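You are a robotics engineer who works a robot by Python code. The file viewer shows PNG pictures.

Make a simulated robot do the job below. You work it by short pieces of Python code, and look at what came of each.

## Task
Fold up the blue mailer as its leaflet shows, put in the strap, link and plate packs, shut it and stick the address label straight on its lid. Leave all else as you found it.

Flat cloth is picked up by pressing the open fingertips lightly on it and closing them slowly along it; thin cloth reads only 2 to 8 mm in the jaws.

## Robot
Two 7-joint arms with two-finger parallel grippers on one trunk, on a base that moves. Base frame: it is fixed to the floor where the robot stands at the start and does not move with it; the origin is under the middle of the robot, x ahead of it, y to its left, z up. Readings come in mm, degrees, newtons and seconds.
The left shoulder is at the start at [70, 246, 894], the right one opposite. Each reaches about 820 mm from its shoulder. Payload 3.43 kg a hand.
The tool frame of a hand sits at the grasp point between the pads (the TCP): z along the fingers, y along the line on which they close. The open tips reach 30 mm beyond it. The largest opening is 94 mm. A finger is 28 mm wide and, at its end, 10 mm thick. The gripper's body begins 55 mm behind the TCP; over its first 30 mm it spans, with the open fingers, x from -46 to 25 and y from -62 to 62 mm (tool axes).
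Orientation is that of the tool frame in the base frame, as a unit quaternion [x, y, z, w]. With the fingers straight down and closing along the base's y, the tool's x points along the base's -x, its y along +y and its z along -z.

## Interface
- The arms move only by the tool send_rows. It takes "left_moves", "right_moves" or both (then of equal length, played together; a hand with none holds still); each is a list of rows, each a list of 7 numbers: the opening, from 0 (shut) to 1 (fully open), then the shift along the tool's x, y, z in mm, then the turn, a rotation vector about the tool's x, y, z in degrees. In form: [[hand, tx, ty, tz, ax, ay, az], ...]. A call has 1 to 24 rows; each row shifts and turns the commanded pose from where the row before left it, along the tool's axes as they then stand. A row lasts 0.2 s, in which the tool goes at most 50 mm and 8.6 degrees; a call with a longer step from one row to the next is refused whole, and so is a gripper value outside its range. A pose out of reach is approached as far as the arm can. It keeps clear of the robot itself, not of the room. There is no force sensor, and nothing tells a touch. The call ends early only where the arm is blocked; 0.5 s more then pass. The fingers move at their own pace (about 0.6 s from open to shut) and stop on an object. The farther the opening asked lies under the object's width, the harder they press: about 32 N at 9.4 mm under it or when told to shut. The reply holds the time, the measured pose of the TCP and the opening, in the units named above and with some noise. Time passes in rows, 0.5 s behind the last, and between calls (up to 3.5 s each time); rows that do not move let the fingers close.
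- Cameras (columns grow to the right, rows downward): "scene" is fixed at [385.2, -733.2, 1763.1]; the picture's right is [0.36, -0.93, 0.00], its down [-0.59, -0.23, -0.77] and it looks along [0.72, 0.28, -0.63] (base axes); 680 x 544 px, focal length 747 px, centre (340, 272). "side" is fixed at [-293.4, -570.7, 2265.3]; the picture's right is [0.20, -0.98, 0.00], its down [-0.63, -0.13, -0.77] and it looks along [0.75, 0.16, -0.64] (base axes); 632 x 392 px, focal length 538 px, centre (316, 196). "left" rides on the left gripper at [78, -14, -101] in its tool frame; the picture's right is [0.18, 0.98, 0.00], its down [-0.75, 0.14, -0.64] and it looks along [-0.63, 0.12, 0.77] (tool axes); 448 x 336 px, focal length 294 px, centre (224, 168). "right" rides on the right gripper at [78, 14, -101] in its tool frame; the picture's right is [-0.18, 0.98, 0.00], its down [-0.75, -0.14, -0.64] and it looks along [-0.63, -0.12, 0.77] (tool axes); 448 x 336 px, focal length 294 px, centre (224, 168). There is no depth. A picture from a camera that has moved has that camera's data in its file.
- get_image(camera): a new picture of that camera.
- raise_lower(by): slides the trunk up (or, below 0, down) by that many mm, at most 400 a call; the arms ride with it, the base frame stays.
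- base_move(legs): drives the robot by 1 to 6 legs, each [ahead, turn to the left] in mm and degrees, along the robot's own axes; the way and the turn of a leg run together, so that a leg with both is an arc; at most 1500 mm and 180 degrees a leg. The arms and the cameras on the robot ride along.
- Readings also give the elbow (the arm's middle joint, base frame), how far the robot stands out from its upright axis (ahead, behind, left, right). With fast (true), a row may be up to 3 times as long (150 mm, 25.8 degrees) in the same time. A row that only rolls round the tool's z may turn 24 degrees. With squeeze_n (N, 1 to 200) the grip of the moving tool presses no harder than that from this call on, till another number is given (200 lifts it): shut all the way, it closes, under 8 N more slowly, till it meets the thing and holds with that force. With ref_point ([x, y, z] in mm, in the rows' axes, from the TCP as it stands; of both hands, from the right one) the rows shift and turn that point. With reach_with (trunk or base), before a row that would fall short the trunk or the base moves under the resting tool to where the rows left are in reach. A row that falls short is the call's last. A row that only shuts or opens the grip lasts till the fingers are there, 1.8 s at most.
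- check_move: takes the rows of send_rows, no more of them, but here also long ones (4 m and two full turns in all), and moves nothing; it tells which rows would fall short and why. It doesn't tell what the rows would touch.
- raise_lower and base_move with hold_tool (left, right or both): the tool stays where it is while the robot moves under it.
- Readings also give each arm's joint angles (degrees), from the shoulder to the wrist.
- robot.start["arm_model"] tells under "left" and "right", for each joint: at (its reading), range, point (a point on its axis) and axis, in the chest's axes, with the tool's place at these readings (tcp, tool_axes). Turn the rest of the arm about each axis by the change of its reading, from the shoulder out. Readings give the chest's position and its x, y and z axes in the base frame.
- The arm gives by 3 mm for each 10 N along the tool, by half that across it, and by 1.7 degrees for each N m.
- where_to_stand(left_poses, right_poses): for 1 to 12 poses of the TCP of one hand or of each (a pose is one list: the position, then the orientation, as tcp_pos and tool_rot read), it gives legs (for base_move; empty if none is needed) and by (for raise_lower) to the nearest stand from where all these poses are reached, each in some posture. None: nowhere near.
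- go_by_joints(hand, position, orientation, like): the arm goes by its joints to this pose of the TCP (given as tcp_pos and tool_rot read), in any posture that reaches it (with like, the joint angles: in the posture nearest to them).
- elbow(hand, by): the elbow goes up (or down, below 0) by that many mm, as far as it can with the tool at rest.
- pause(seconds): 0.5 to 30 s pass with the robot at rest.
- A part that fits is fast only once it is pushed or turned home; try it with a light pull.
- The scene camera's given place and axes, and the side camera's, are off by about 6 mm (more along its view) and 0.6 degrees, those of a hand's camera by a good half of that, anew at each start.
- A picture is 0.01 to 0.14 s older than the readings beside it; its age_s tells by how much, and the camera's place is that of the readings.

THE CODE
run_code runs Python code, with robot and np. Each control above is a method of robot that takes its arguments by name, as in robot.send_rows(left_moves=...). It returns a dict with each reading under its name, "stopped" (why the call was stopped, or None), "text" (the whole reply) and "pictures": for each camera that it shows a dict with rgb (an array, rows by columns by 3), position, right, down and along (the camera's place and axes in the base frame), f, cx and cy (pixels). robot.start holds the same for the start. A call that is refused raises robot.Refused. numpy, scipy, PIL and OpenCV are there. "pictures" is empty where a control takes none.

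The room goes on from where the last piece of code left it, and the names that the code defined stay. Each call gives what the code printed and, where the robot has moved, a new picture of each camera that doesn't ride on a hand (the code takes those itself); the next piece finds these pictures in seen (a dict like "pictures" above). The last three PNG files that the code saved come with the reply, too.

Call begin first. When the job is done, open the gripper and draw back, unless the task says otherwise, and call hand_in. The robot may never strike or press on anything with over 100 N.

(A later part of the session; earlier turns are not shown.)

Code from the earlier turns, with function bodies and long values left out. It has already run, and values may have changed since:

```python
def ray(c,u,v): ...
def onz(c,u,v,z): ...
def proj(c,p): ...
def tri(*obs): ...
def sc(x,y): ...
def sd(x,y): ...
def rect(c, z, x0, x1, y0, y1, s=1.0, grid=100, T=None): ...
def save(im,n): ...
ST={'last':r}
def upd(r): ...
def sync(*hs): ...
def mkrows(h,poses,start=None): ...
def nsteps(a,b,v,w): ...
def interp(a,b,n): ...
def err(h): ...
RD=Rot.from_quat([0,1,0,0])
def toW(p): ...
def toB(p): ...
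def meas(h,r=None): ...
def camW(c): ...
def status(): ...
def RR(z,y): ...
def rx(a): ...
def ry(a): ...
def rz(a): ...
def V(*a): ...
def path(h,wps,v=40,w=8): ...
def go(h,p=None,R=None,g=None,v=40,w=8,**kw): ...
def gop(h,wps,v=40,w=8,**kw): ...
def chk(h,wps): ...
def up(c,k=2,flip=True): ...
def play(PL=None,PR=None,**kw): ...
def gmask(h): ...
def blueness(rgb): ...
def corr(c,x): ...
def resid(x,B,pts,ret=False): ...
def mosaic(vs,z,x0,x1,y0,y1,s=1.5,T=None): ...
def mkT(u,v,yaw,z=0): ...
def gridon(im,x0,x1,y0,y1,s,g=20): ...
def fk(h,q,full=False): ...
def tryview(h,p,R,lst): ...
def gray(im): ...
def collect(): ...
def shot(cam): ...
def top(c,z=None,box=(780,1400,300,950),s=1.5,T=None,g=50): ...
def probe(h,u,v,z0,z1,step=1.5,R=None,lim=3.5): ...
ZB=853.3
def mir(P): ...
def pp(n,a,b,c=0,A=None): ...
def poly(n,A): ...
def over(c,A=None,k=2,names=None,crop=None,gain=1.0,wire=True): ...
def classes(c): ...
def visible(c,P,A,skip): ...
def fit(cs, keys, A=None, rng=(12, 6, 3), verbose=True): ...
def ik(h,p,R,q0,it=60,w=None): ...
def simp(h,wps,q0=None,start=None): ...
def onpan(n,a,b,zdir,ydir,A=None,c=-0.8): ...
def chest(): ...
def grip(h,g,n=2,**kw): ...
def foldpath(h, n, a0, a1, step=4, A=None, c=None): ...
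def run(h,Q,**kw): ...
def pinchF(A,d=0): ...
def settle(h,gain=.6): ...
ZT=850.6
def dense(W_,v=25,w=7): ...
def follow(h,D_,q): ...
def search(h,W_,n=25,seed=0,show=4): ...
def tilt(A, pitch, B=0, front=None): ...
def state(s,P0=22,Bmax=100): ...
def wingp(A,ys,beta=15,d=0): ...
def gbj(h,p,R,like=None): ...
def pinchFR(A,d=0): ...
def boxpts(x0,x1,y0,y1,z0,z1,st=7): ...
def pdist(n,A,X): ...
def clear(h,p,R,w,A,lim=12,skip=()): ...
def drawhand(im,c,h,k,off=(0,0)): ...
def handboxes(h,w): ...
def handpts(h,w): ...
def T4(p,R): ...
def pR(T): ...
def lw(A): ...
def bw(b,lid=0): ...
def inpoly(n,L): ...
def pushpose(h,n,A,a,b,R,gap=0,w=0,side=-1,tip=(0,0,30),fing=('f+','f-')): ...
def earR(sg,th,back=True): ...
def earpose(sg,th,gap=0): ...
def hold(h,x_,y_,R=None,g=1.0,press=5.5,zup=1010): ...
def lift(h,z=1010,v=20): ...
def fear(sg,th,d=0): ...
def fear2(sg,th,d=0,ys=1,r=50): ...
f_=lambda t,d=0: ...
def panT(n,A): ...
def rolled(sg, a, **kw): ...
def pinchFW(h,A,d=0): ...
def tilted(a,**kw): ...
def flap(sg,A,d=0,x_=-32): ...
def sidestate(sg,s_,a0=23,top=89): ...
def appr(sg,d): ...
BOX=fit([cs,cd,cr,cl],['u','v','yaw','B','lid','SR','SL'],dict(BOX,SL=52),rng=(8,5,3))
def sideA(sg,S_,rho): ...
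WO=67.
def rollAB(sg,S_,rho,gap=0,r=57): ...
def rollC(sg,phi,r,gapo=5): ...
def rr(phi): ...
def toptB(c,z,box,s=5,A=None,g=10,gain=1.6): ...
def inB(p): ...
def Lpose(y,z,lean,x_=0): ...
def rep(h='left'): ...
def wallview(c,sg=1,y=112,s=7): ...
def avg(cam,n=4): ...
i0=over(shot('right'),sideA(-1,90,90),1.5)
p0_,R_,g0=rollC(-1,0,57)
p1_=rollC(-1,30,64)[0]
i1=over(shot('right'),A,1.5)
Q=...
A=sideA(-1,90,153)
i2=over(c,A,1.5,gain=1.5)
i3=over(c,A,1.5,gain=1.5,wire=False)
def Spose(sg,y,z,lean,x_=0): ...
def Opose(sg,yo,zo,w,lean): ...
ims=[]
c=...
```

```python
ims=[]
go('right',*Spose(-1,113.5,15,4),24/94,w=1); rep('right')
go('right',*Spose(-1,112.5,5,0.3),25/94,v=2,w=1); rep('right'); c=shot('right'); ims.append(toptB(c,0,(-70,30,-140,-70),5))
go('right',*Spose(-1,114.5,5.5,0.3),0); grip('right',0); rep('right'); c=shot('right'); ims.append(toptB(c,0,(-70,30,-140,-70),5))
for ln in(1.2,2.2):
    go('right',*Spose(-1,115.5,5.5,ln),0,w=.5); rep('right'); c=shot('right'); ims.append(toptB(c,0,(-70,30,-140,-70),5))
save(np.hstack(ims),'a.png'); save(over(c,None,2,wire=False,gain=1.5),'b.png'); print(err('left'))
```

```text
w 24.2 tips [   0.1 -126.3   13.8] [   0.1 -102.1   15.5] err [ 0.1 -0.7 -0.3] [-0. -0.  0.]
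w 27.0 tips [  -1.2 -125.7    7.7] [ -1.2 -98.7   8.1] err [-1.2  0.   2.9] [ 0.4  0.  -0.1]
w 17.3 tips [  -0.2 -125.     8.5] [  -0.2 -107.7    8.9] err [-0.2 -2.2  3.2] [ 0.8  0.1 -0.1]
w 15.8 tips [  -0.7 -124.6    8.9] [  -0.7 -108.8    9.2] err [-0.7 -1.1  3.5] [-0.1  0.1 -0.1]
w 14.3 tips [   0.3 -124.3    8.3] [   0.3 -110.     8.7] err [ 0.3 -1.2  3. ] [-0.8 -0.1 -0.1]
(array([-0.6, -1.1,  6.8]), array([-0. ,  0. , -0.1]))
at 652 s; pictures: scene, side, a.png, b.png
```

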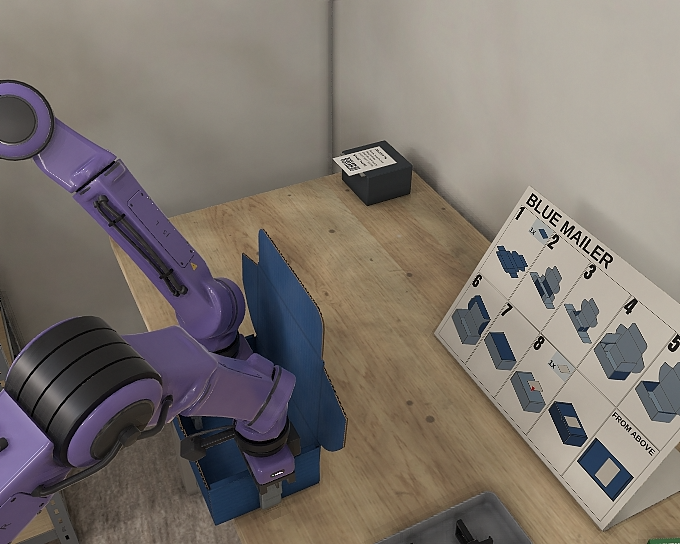

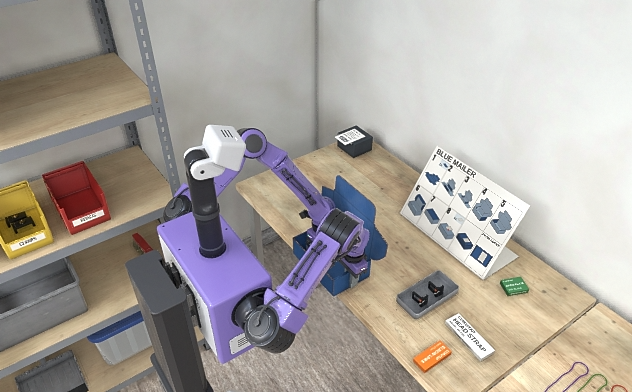

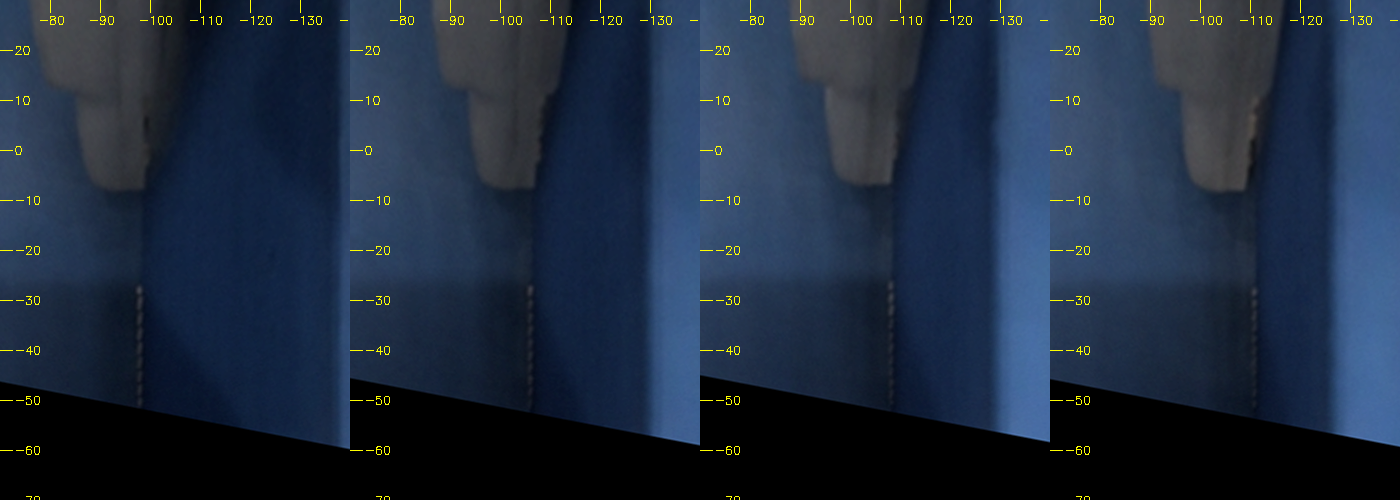

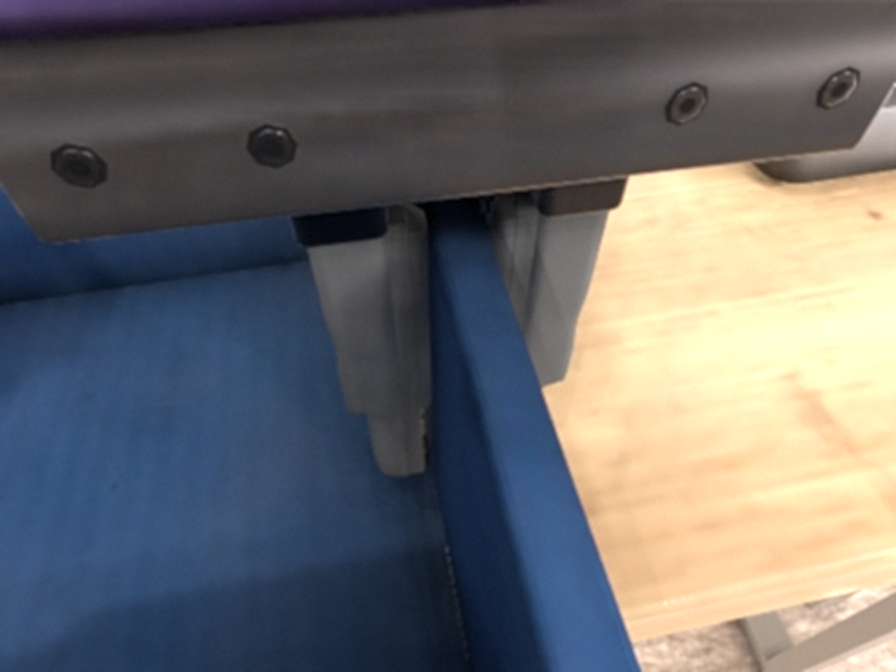

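```python
for y,z,ln in((116.5,8.5,2.2),(117,9.5,2.8),(117,8.5,1.3),(117,8.5,0.5),(117,8.5,1.5)):
    go('right',*Spose(-1,y,z,ln),0,v=1,w=.5); rep('right')
lift('left',ZB+125); go('left',pp('base',0,30,125),g=1.0)
c=avg('left',3); save(wallview(c,-1),'a.png'); save(np.hstack([over(k,None,2,wire=False,gain=1.5) for k in(c,shot('right'))]),'b.png'); rep('right')
```

```text
w 13.5 tips [   0.2 -124.1    8.3] [   0.2 -110.6    8.6] err [ 0.1 -0.3 -0.1] [-0.9 -0.1 -0.1]
w 13.0 tips [  -0.1 -124.3    8.3] [  -0.  -111.3    8.5] err [-0.1  0.3 -1.1] [-2.  -0.1 -0.1]
w 12.8 tips [  -0.4 -124.2    6.6] [  -0.4 -111.4    6.6] err [-0.4 -0.3 -1.9] [-0.9  0.  -0.1]
w 12.8 tips [  -0.2 -124.2    6.6] [  -0.2 -111.4    6.6] err [-0.2 -0.8 -1.9] [-0.1 -0.1 -0.1]
w 12.8 tips [  -0.1 -124.3    6.6] [  -0.1 -111.5    6.6] err [-0.2 -0.3 -1.9] [-1.1 -0.1 -0.1]
w 12.7 tips [   0.1 -123.8    7.8] [   0.1 -111.1    8. ] err [ 0.1 -0.3 -0.6] [-0.4 -0.1 -0.1]
at 660 s; pictures: scene, side, a.png, b.png
```

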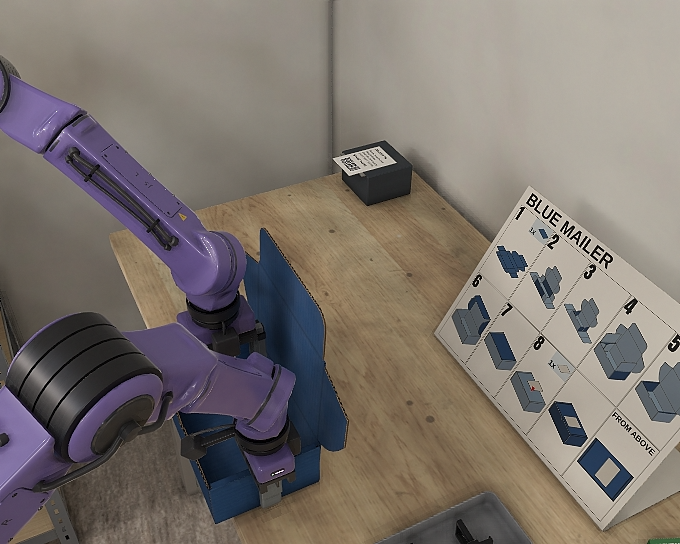

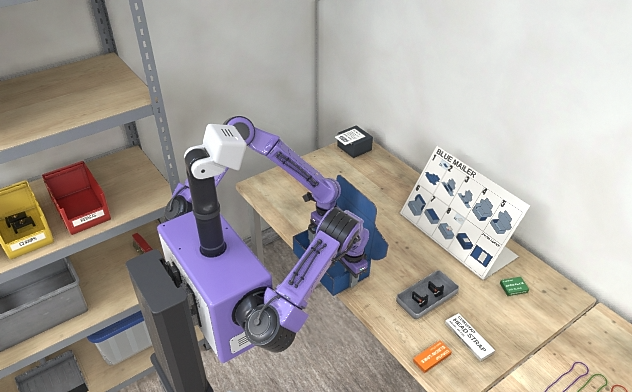

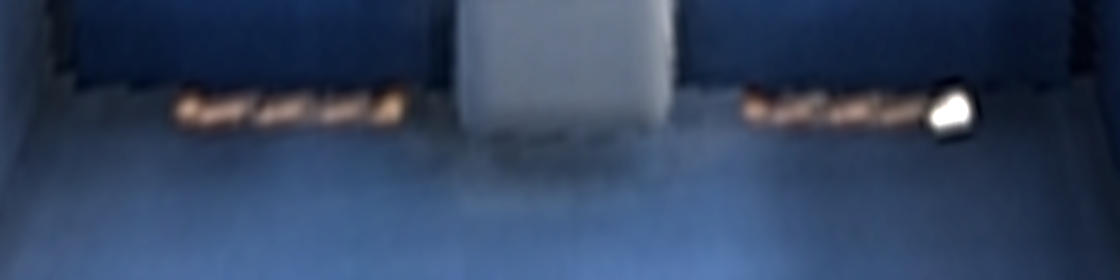

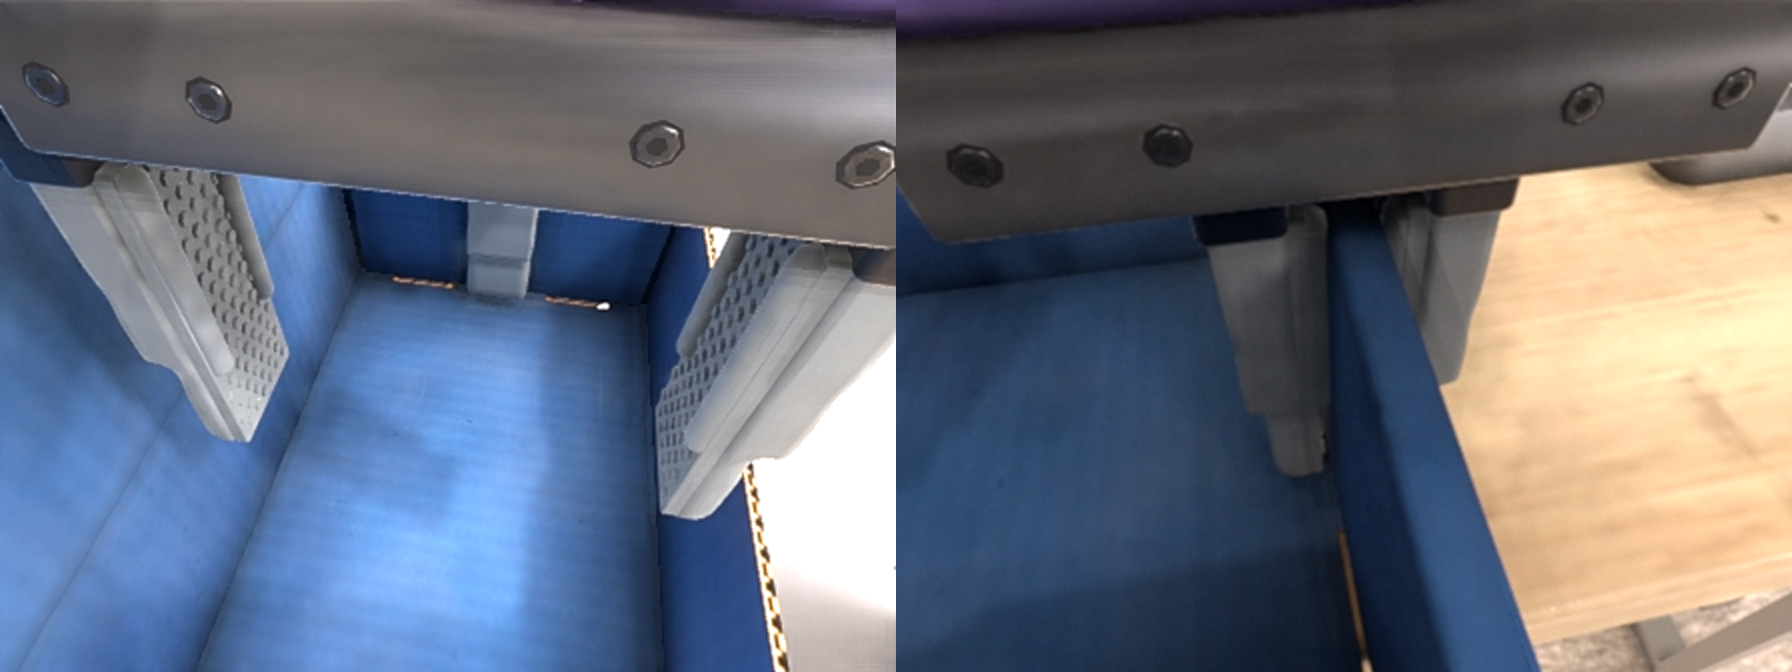

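```python
ims=[]
go('right',*Spose(-1,117.3,0,0.5),0,v=1.5); rep('right'); ims.append(wallview(shot('left'),-1))
go('right',*Spose(-1,117.3,5,0.3),0,v=2); rep('right')
for n in (15,8,4): print(n,grip('right',0,n=3,squeeze_n=n))
ims.append(wallview(shot('left'),-1))
for w_ in (18,26,40): print(grip('right',w_/94,n=3,squeeze_n=200))
ims.append(wallview(shot('left'),-1)); c=shot('right')
go('right',*Spose(-1,117.3,100,0.3),v=20)
ims.append(wallview(shot('left'),-1))
save(np.vstack([i[40:220] for i in ims]),'a.png'); save(over(c,None,2,wire=False,gain=1.5),'b.png')
```

```text
w 12.7 tips [   0.  -123.7    7.8] [  -0. -111.    8.] err [-0.  -0.1  7.9] [ 0.1 -0.   0.1]
w 12.7 tips [   0.1 -123.7    7.9] [   0.1 -111.     7.9] err [ 0.1 -0.   2.9] [-0. -0.  0.]
15 12.9
8 13.2
4 14.0
17.9
25.9
40.0
at 669 s; pictures: scene, side, a.png, b.png
```

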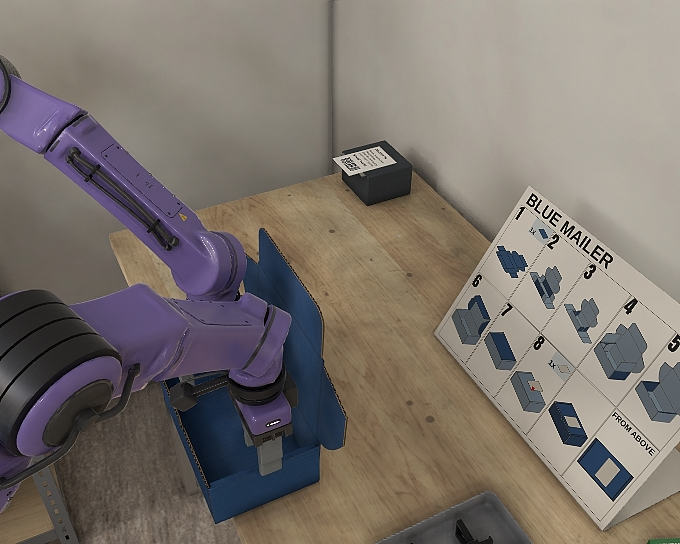

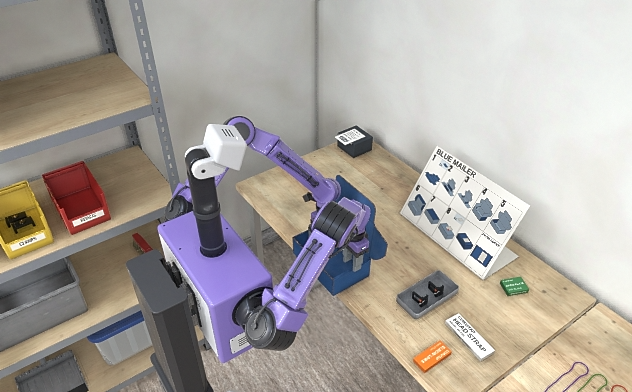

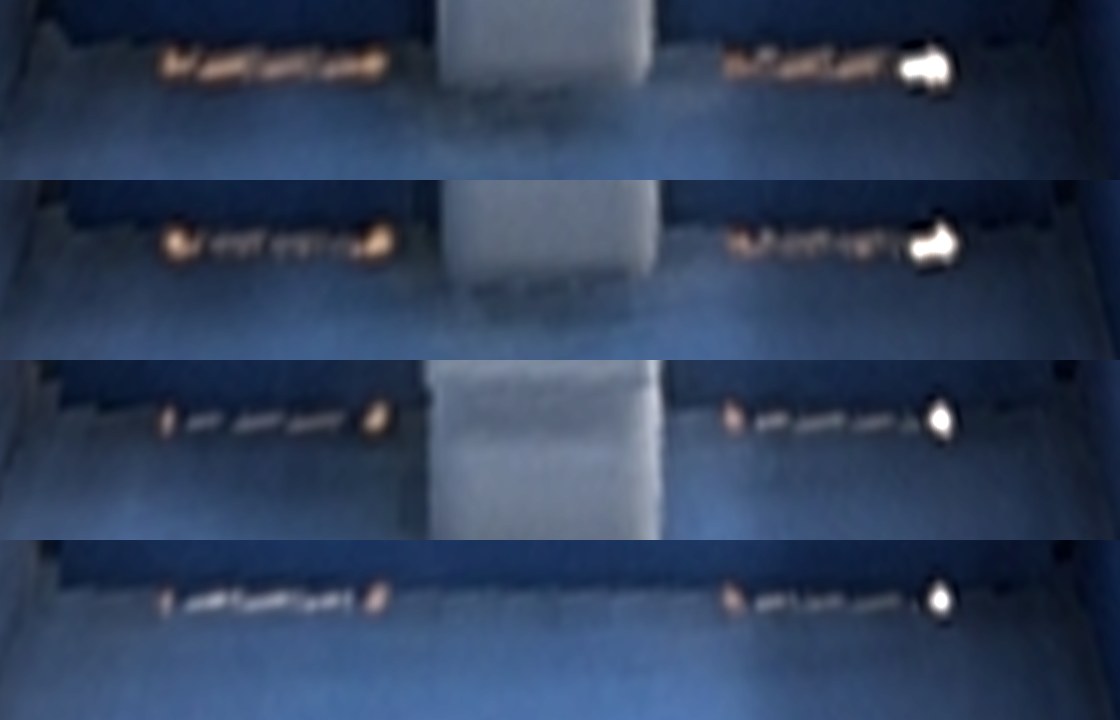

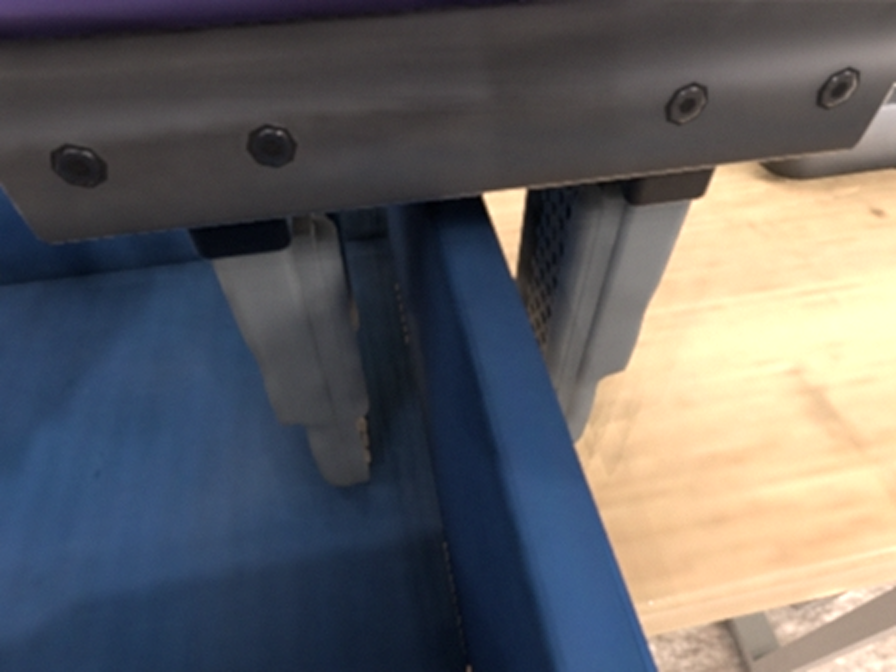

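```python
BOX.update(SR=90,PR=90,IR=90,BeR=90)
go('right',pp('base',-10,-240,190),RD,1.0)
R=rz(BOX['yaw'])*rx(-25)*rz(-90)*RD
print(chk('left',[(pp('base',0,-40,110),R,0),(pp('base',0,-68,42),R,0)])['text'])
go('left',pp('base',0,-40,110),R,0); go('left',pp('base',0,-68,42),v=20); settle('left')
cRt=avg('left',4)
save(over(cRt,k=3,wire=False,gain=1.3),'b.png'); save(wallview(cRt,-1,s=8),'a.png')
go('left',pp('base',0,-40,120),v=25)
```

```text
every row is in reach
at 675 s; pictures: scene, side, b.png, a.png
```

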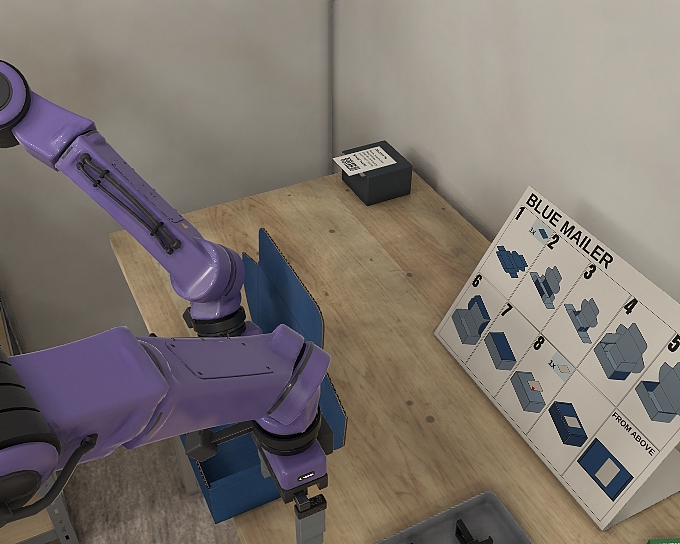

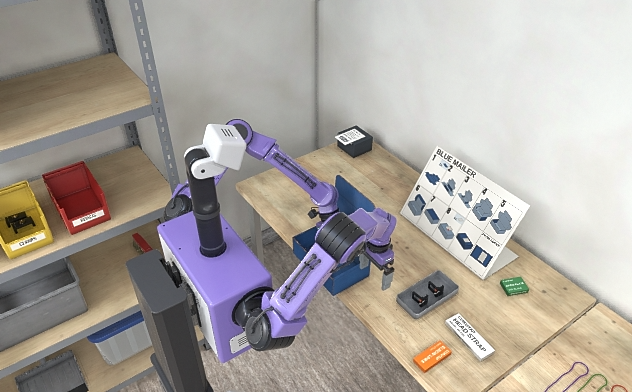

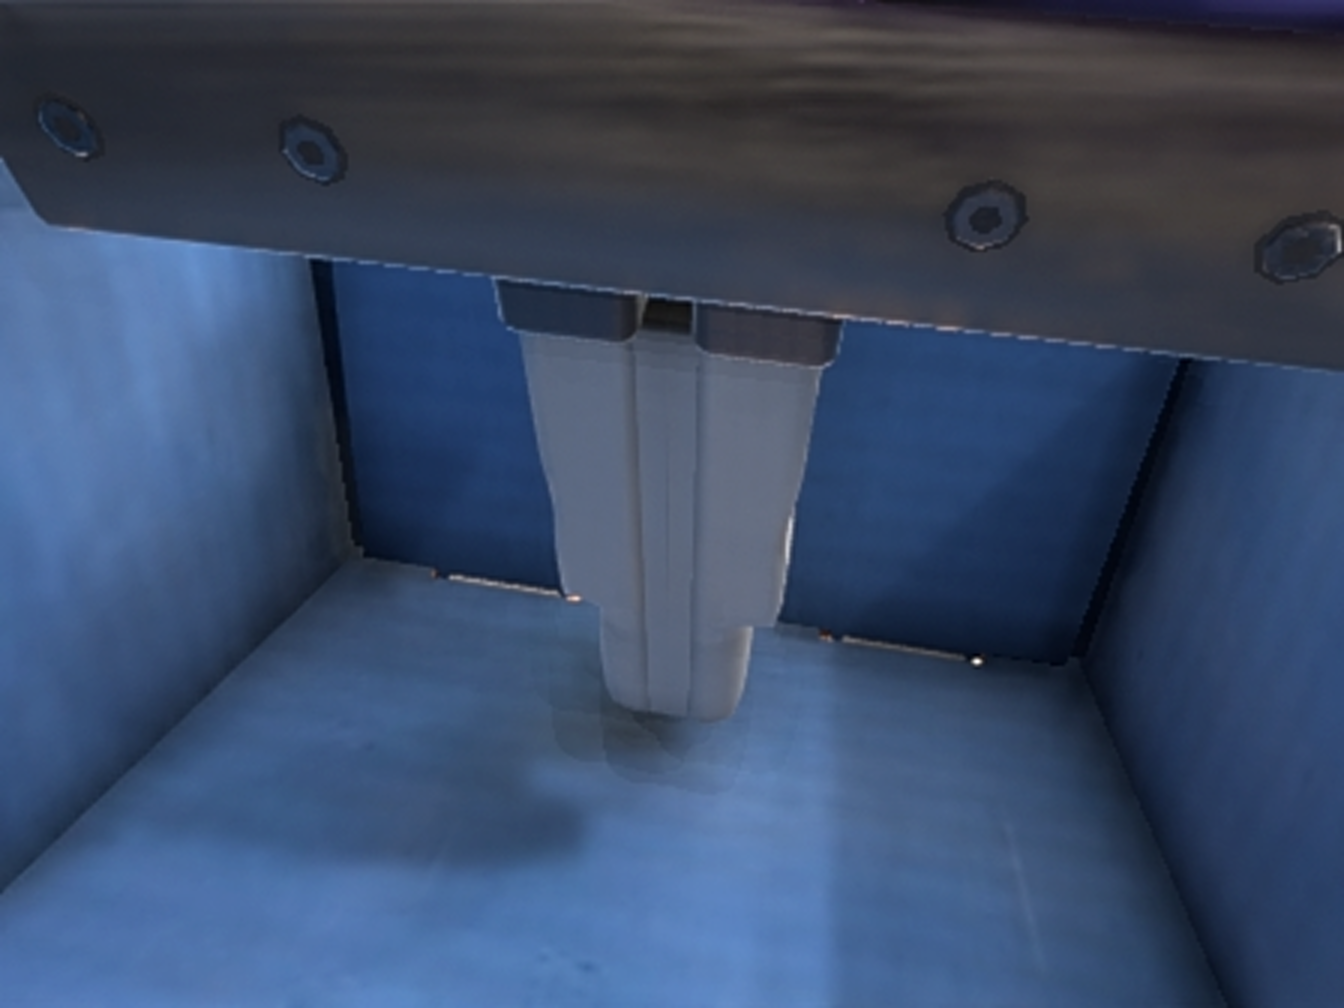

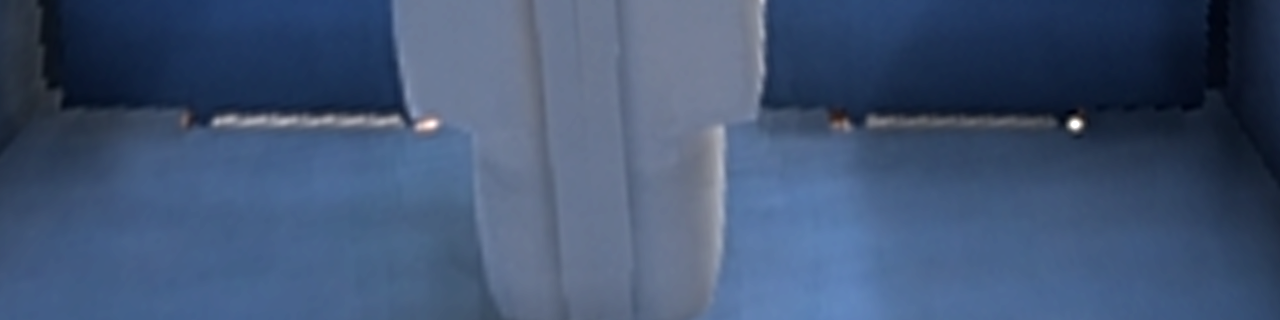

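```python
print('v est from right wall grip', BOX['v']+(117.75-117.35))
go('left',pp('base',-10,60,150),rz(-30)*RD,.5); go('left',*Spose(1,117.7,105,0),40/94); settle('left')
go('right',pp('base',0,-60,170),rz(60)*RD,1.0); go('right',pp('base',0,-30,125),rz(BOX['yaw']+90)*RD,1.0)
go('left',*Spose(1,117.5,8,0),v=12); ims=[wallview(avg('right',2))]
grip('left',20/94); grip('left',0,squeeze_n=200); rep('left'); ims.append(wallview(avg('right',2)))
for y,z,ln in((117.5,7,1.5),(117.5,5,0),(117.5,3,-1.2),(117.5,1,0)):
    go('left',*Spose(1,y,z,ln),0,v=1,w=.5); rep('left')
ims.append(wallview(avg('right',2)))
save(np.vstack([i[40:220] for i in ims]),'a.png'); save(over(shot('left'),None,2,wire=False,gain=1.5),'b.png')
```

```text
v est from right wall grip 429.6
w 13.1 tips [  0.4 111.8   9.5] [  0.4 124.9   9.5] err [0.3 0.8 1.5] [-0.1 -0.1 -0.1]
w 13.1 tips [ -0.1 111.7   9.6] [ -0.  124.8   9.4] err [-0.2  0.5  2.5] [ 0.4 -0.3 -0.3]
w 13.1 tips [  0.2 112.7   9.4] [  0.2 125.8   9.4] err [0.1 1.8 4.4] [-0.1 -0.1 -0.2]
w 13.1 tips [  0.4 112.4   9.2] [  0.4 125.5   9.4] err [0.2 1.8 6.3] [-0.7 -0.3  0. ]
w 13.1 tips [ -1.4 111.1   9. ] [ -1.4 124.2   9. ] err [-1.6  0.   8. ] [ 0.2 -0.3  0.1]
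at 690 s; pictures: scene, side, a.png, b.png
```

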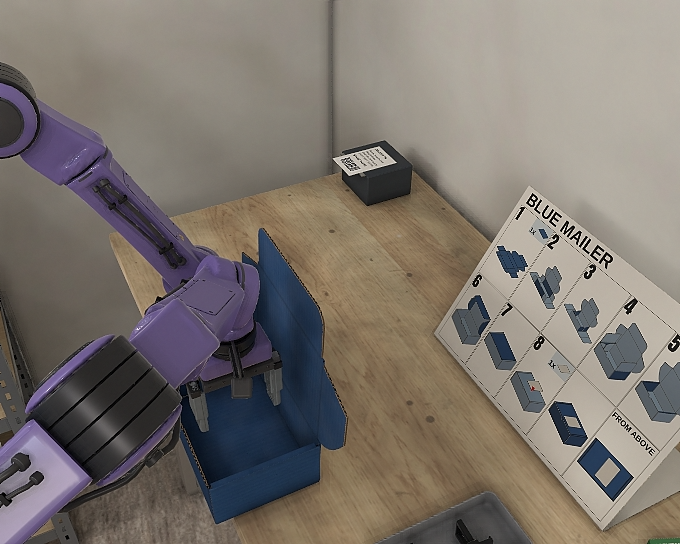

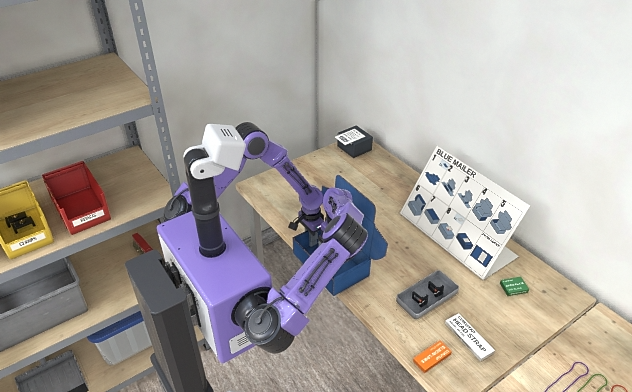

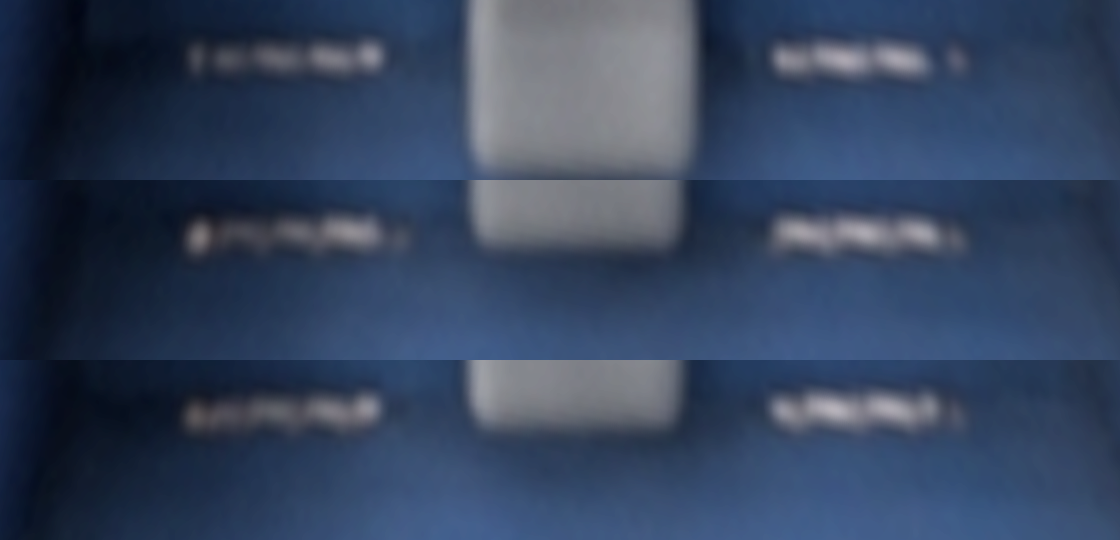

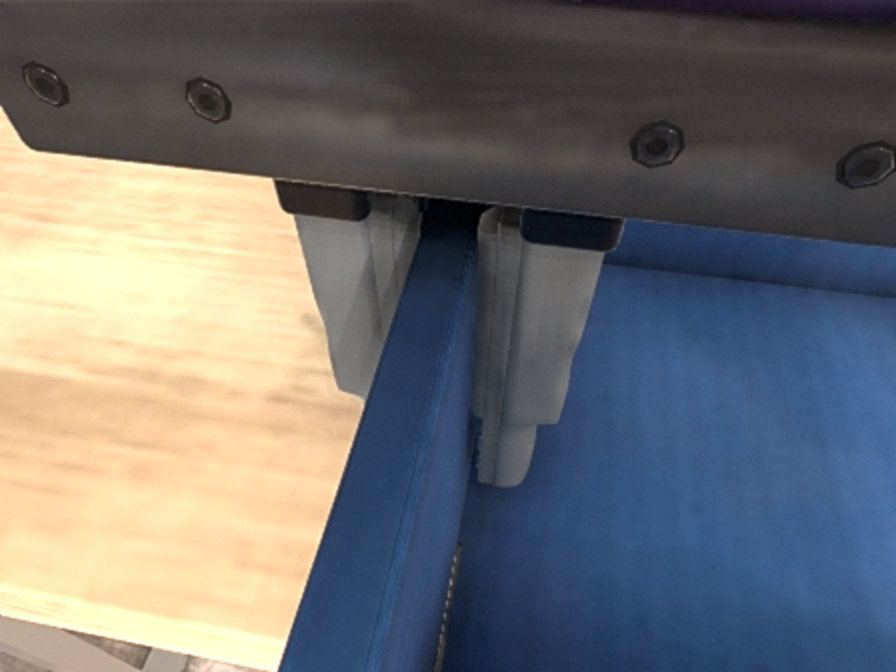

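```python
go('left',*Spose(1,117.5,7,0),0,v=2); grip('left',20/94); go('left',*Spose(1,117.5,6,0),v=2); settle('left')
hold('right',0,-55,R=rz(90)*RD,g=.85,zup=980,press=6)
ims=[toptB(shot('left'),0,(-70,10,95,135),7)]
grip('left',0); rep('left'); ims.append(toptB(shot('left'),0,(-70,10,95,135),7))
for y,z,ln in((117.5,7,1.5),(117.5,8,2.5),(117.5,8.5,3.2),(117.5,7,1.3),(117.5,5,0)):
    go('left',*Spose(1,y,z,ln),0,v=1,w=.5); rep('left'); ims.append(toptB(shot('left'),0,(-70,10,95,135),7))
save(np.hstack(ims),'a.png'); save(over(shot('left'),None,2,wire=False,gain=1.5),'b.png')
```

```text
hold right [-0.6 -0.8  5. ]
w 13.0 tips [ -1.1 111.7   6.8] [ -1.1 124.7   6.8] err [-1.3  0.7  0.8] [-0.  -0.3  0.2]
w 13.0 tips [ -0.7 111.6   6.9] [ -0.7 124.6   6.8] err [-1.   0.1 -0.2] [ 1.1 -0.4  0.1]
w 13.1 tips [ -1.1 111.1   7.7] [ -1.1 124.2   7.5] err [-1.3 -0.8 -0.4] [ 1.8 -0.4  0.2]
w 13.2 tips [ -0.9 111.    7.8] [ -0.9 124.2   7.6] err [-1.1 -1.1 -0.8] [ 2.2 -0.4  0.1]
w 12.9 tips [ -0.2 112.2   6.6] [ -0.2 125.1   6.5] err [-0.5  0.7 -0.5] [ 0.9 -0.4  0.1]
w 12.9 tips [ -0.  112.4   6.5] [  0.  125.3   6.5] err [-0.2  1.4  1.5] [-0.2 -0.4 -0.2]
at 703 s; pictures: scene, side, a.png, b.png
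```

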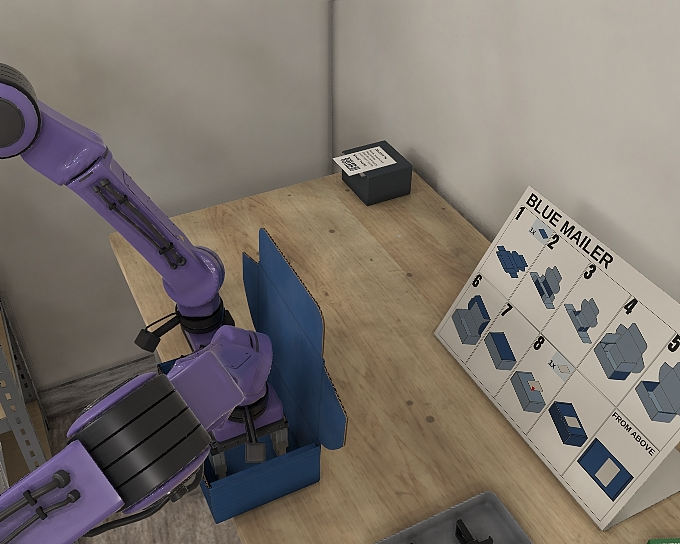

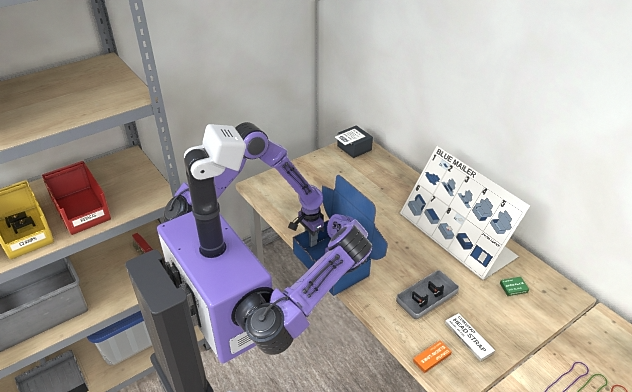

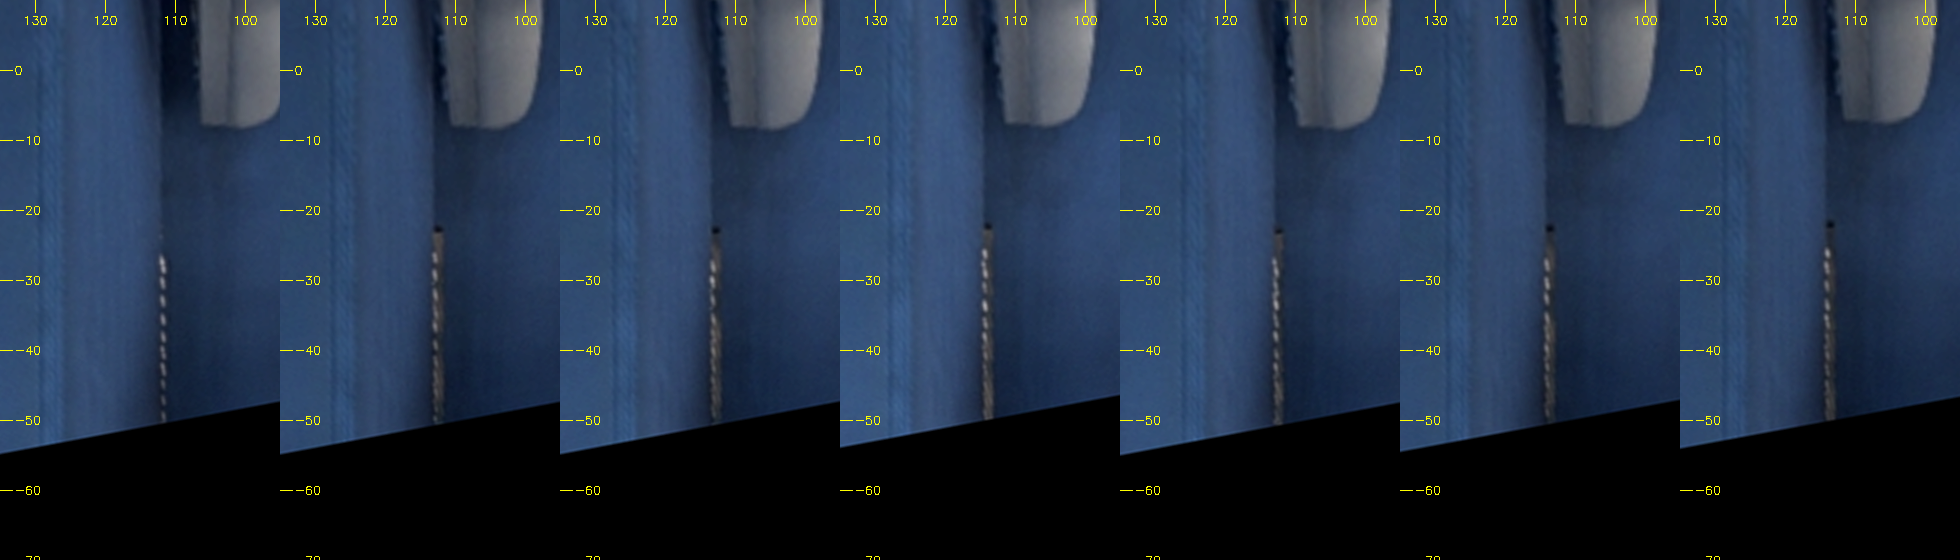

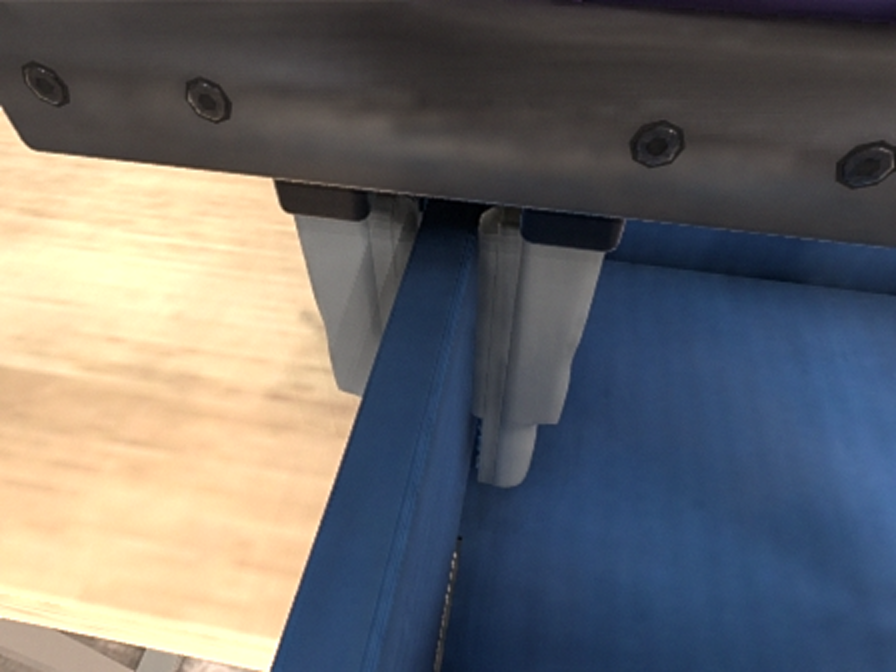

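```python
go('left',*Spose(1,117.5,1,0),0,v=1.5); go('left',*Spose(1,117.5,5,0),0,v=2)
for n in (15,8,4): grip('left',0,n=3,squeeze_n=n)
for w_ in (18,26,40): grip('left',w_/94,n=3,squeeze_n=200)
i0=toptB(shot('left'),0,(-70,70,95,135),6)
go('left',*Spose(1,117.5,110,0),v=20); go('left',pp('base',-30,200,200),rz(-30)*RD,1.0)
lift('right',ZB+150); go('right',[930,200,1060],rz(30)*RD,1.0)
x_=chk('right',[([1000,-60,1040],RD)])['text']; print(x_)
go('right',[1000,-60,1040],RD); settle('right')
cr=avg('right',2); save(over(cr,None,2,wire=False),'a.png'); save(top(cr,ZT+22,(900,1300,-220,120),2.2,g=20),'b.png'); save(i0,'c.png')
status(); print({k:v for k,v in ST['last'].items() if 'out' in k or 'stand' in k})
```

```text
every row is in reach
left [ 928.6  630.5 1052.4] w 93.7 err [-0.2  1.6 -0.9] [-0.2  0.1  0. ] q [159, 23, 5, 112, -14, -60, 2] elb [ 659.8  696.6 1435.1]
right [1000.5  -59.3 1040.5] w 93.8 err [0.5 0.7 0.5] [-0.1 -0.   0.1] q [145, 33, 6, 88, -17, -71, 24] elb [ 698.2  -66.8 1377.1]
base [466.2 334.6] -0.2 chest [ 464.6  336.  1191.6] t 721.0
{"right joints allow a turn about the tool's z of": [190.0, -230.0], 'stands out': [591.0, 272.0, 425.0, 471.0]}
at 721 s; pictures: scene, side, a.png, b.png, c.png
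```

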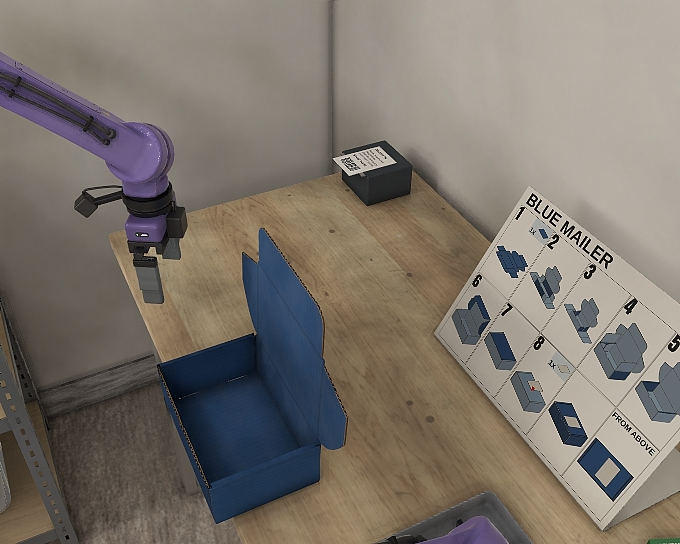

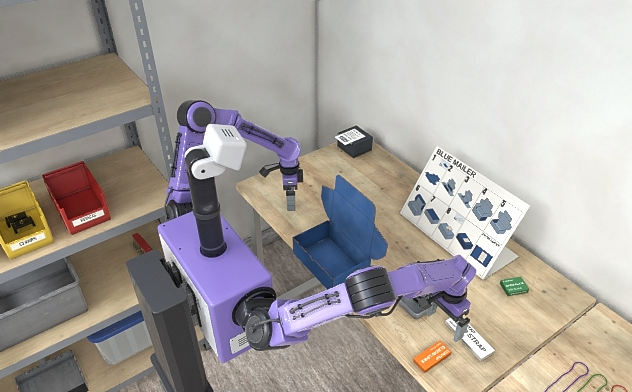

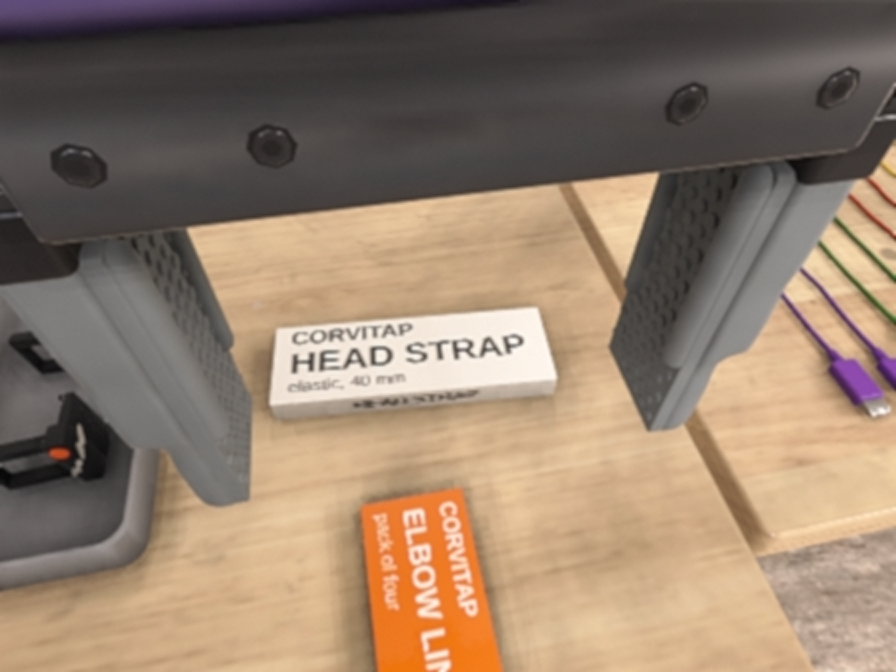

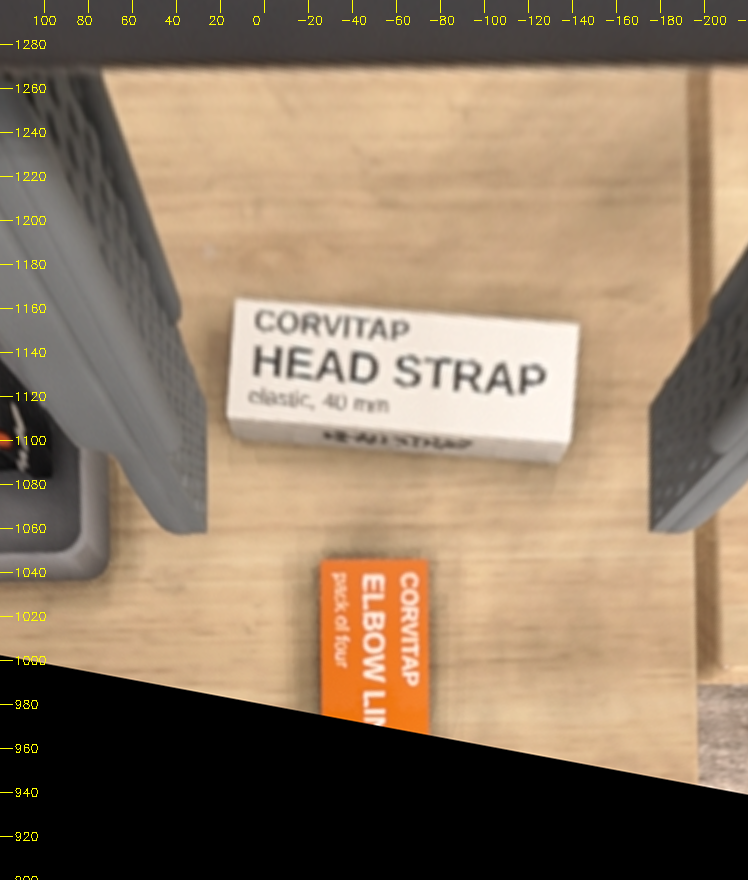

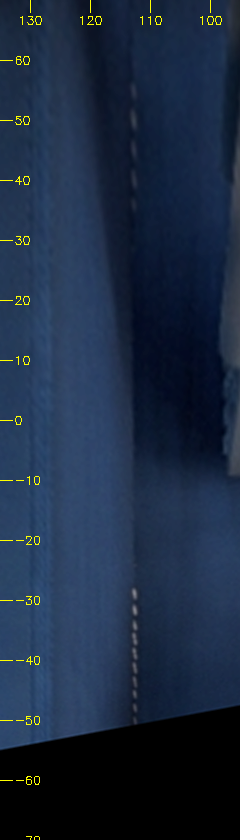

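```python
W_=[(V(850,735,1080),RD,1.0)]
print(chk('left',W_)['text']); simp('left',W_)
go('left',*W_[0]); go('right',[880,-60,1060],RD)
upd(robot.base_move(legs=[[130,0]])); sync(); status()
go('right',[1040,-60,1000],RD); settle('right'); c1=avg('right',2)
R=rz(86)*RD; print(chk('right',[(V(1138,-110,1000),R),(V(1138,-63,885),R)])['text'])
go('right',[1138,-150,990],R); settle('right'); c2=avg('right',2)
save(np.hstack([top(c,ZT+16,(1060,1200,-170,50),4,g=20) for c in(c1,c2)]),'b.png'); save(np.hstack([over(c,None,2,wire=False) for c in (c1,c2)]),'a.png')
```

```text
every row is in reach
[850, 735, 1080] q [170, 3, -26, 122, 17, -56, -13] e 0.001 elb [611, 611, 1471]
left [ 978.9  736.2 1079.8] w 93.7 err [0. 0. 0.] [0. 0. 0.] q [170, 2, -27, 122, 19, -56, -15] elb [ 744.1  607.  1473.2]
right [1009.7  -58.1 1060. ] w 93.8 err [0. 0. 0.] [0. 0. 0.] q [170, 22, -16, 117, -8, -58, 11] elb [ 741.   -26.3 1449.9]
base [594.7 334.6] -0.1 chest [ 595.2  335.5 1192.6] t 727.8
every row is in reach
at 734 s; pictures: scene, side, b.png, a.png
```

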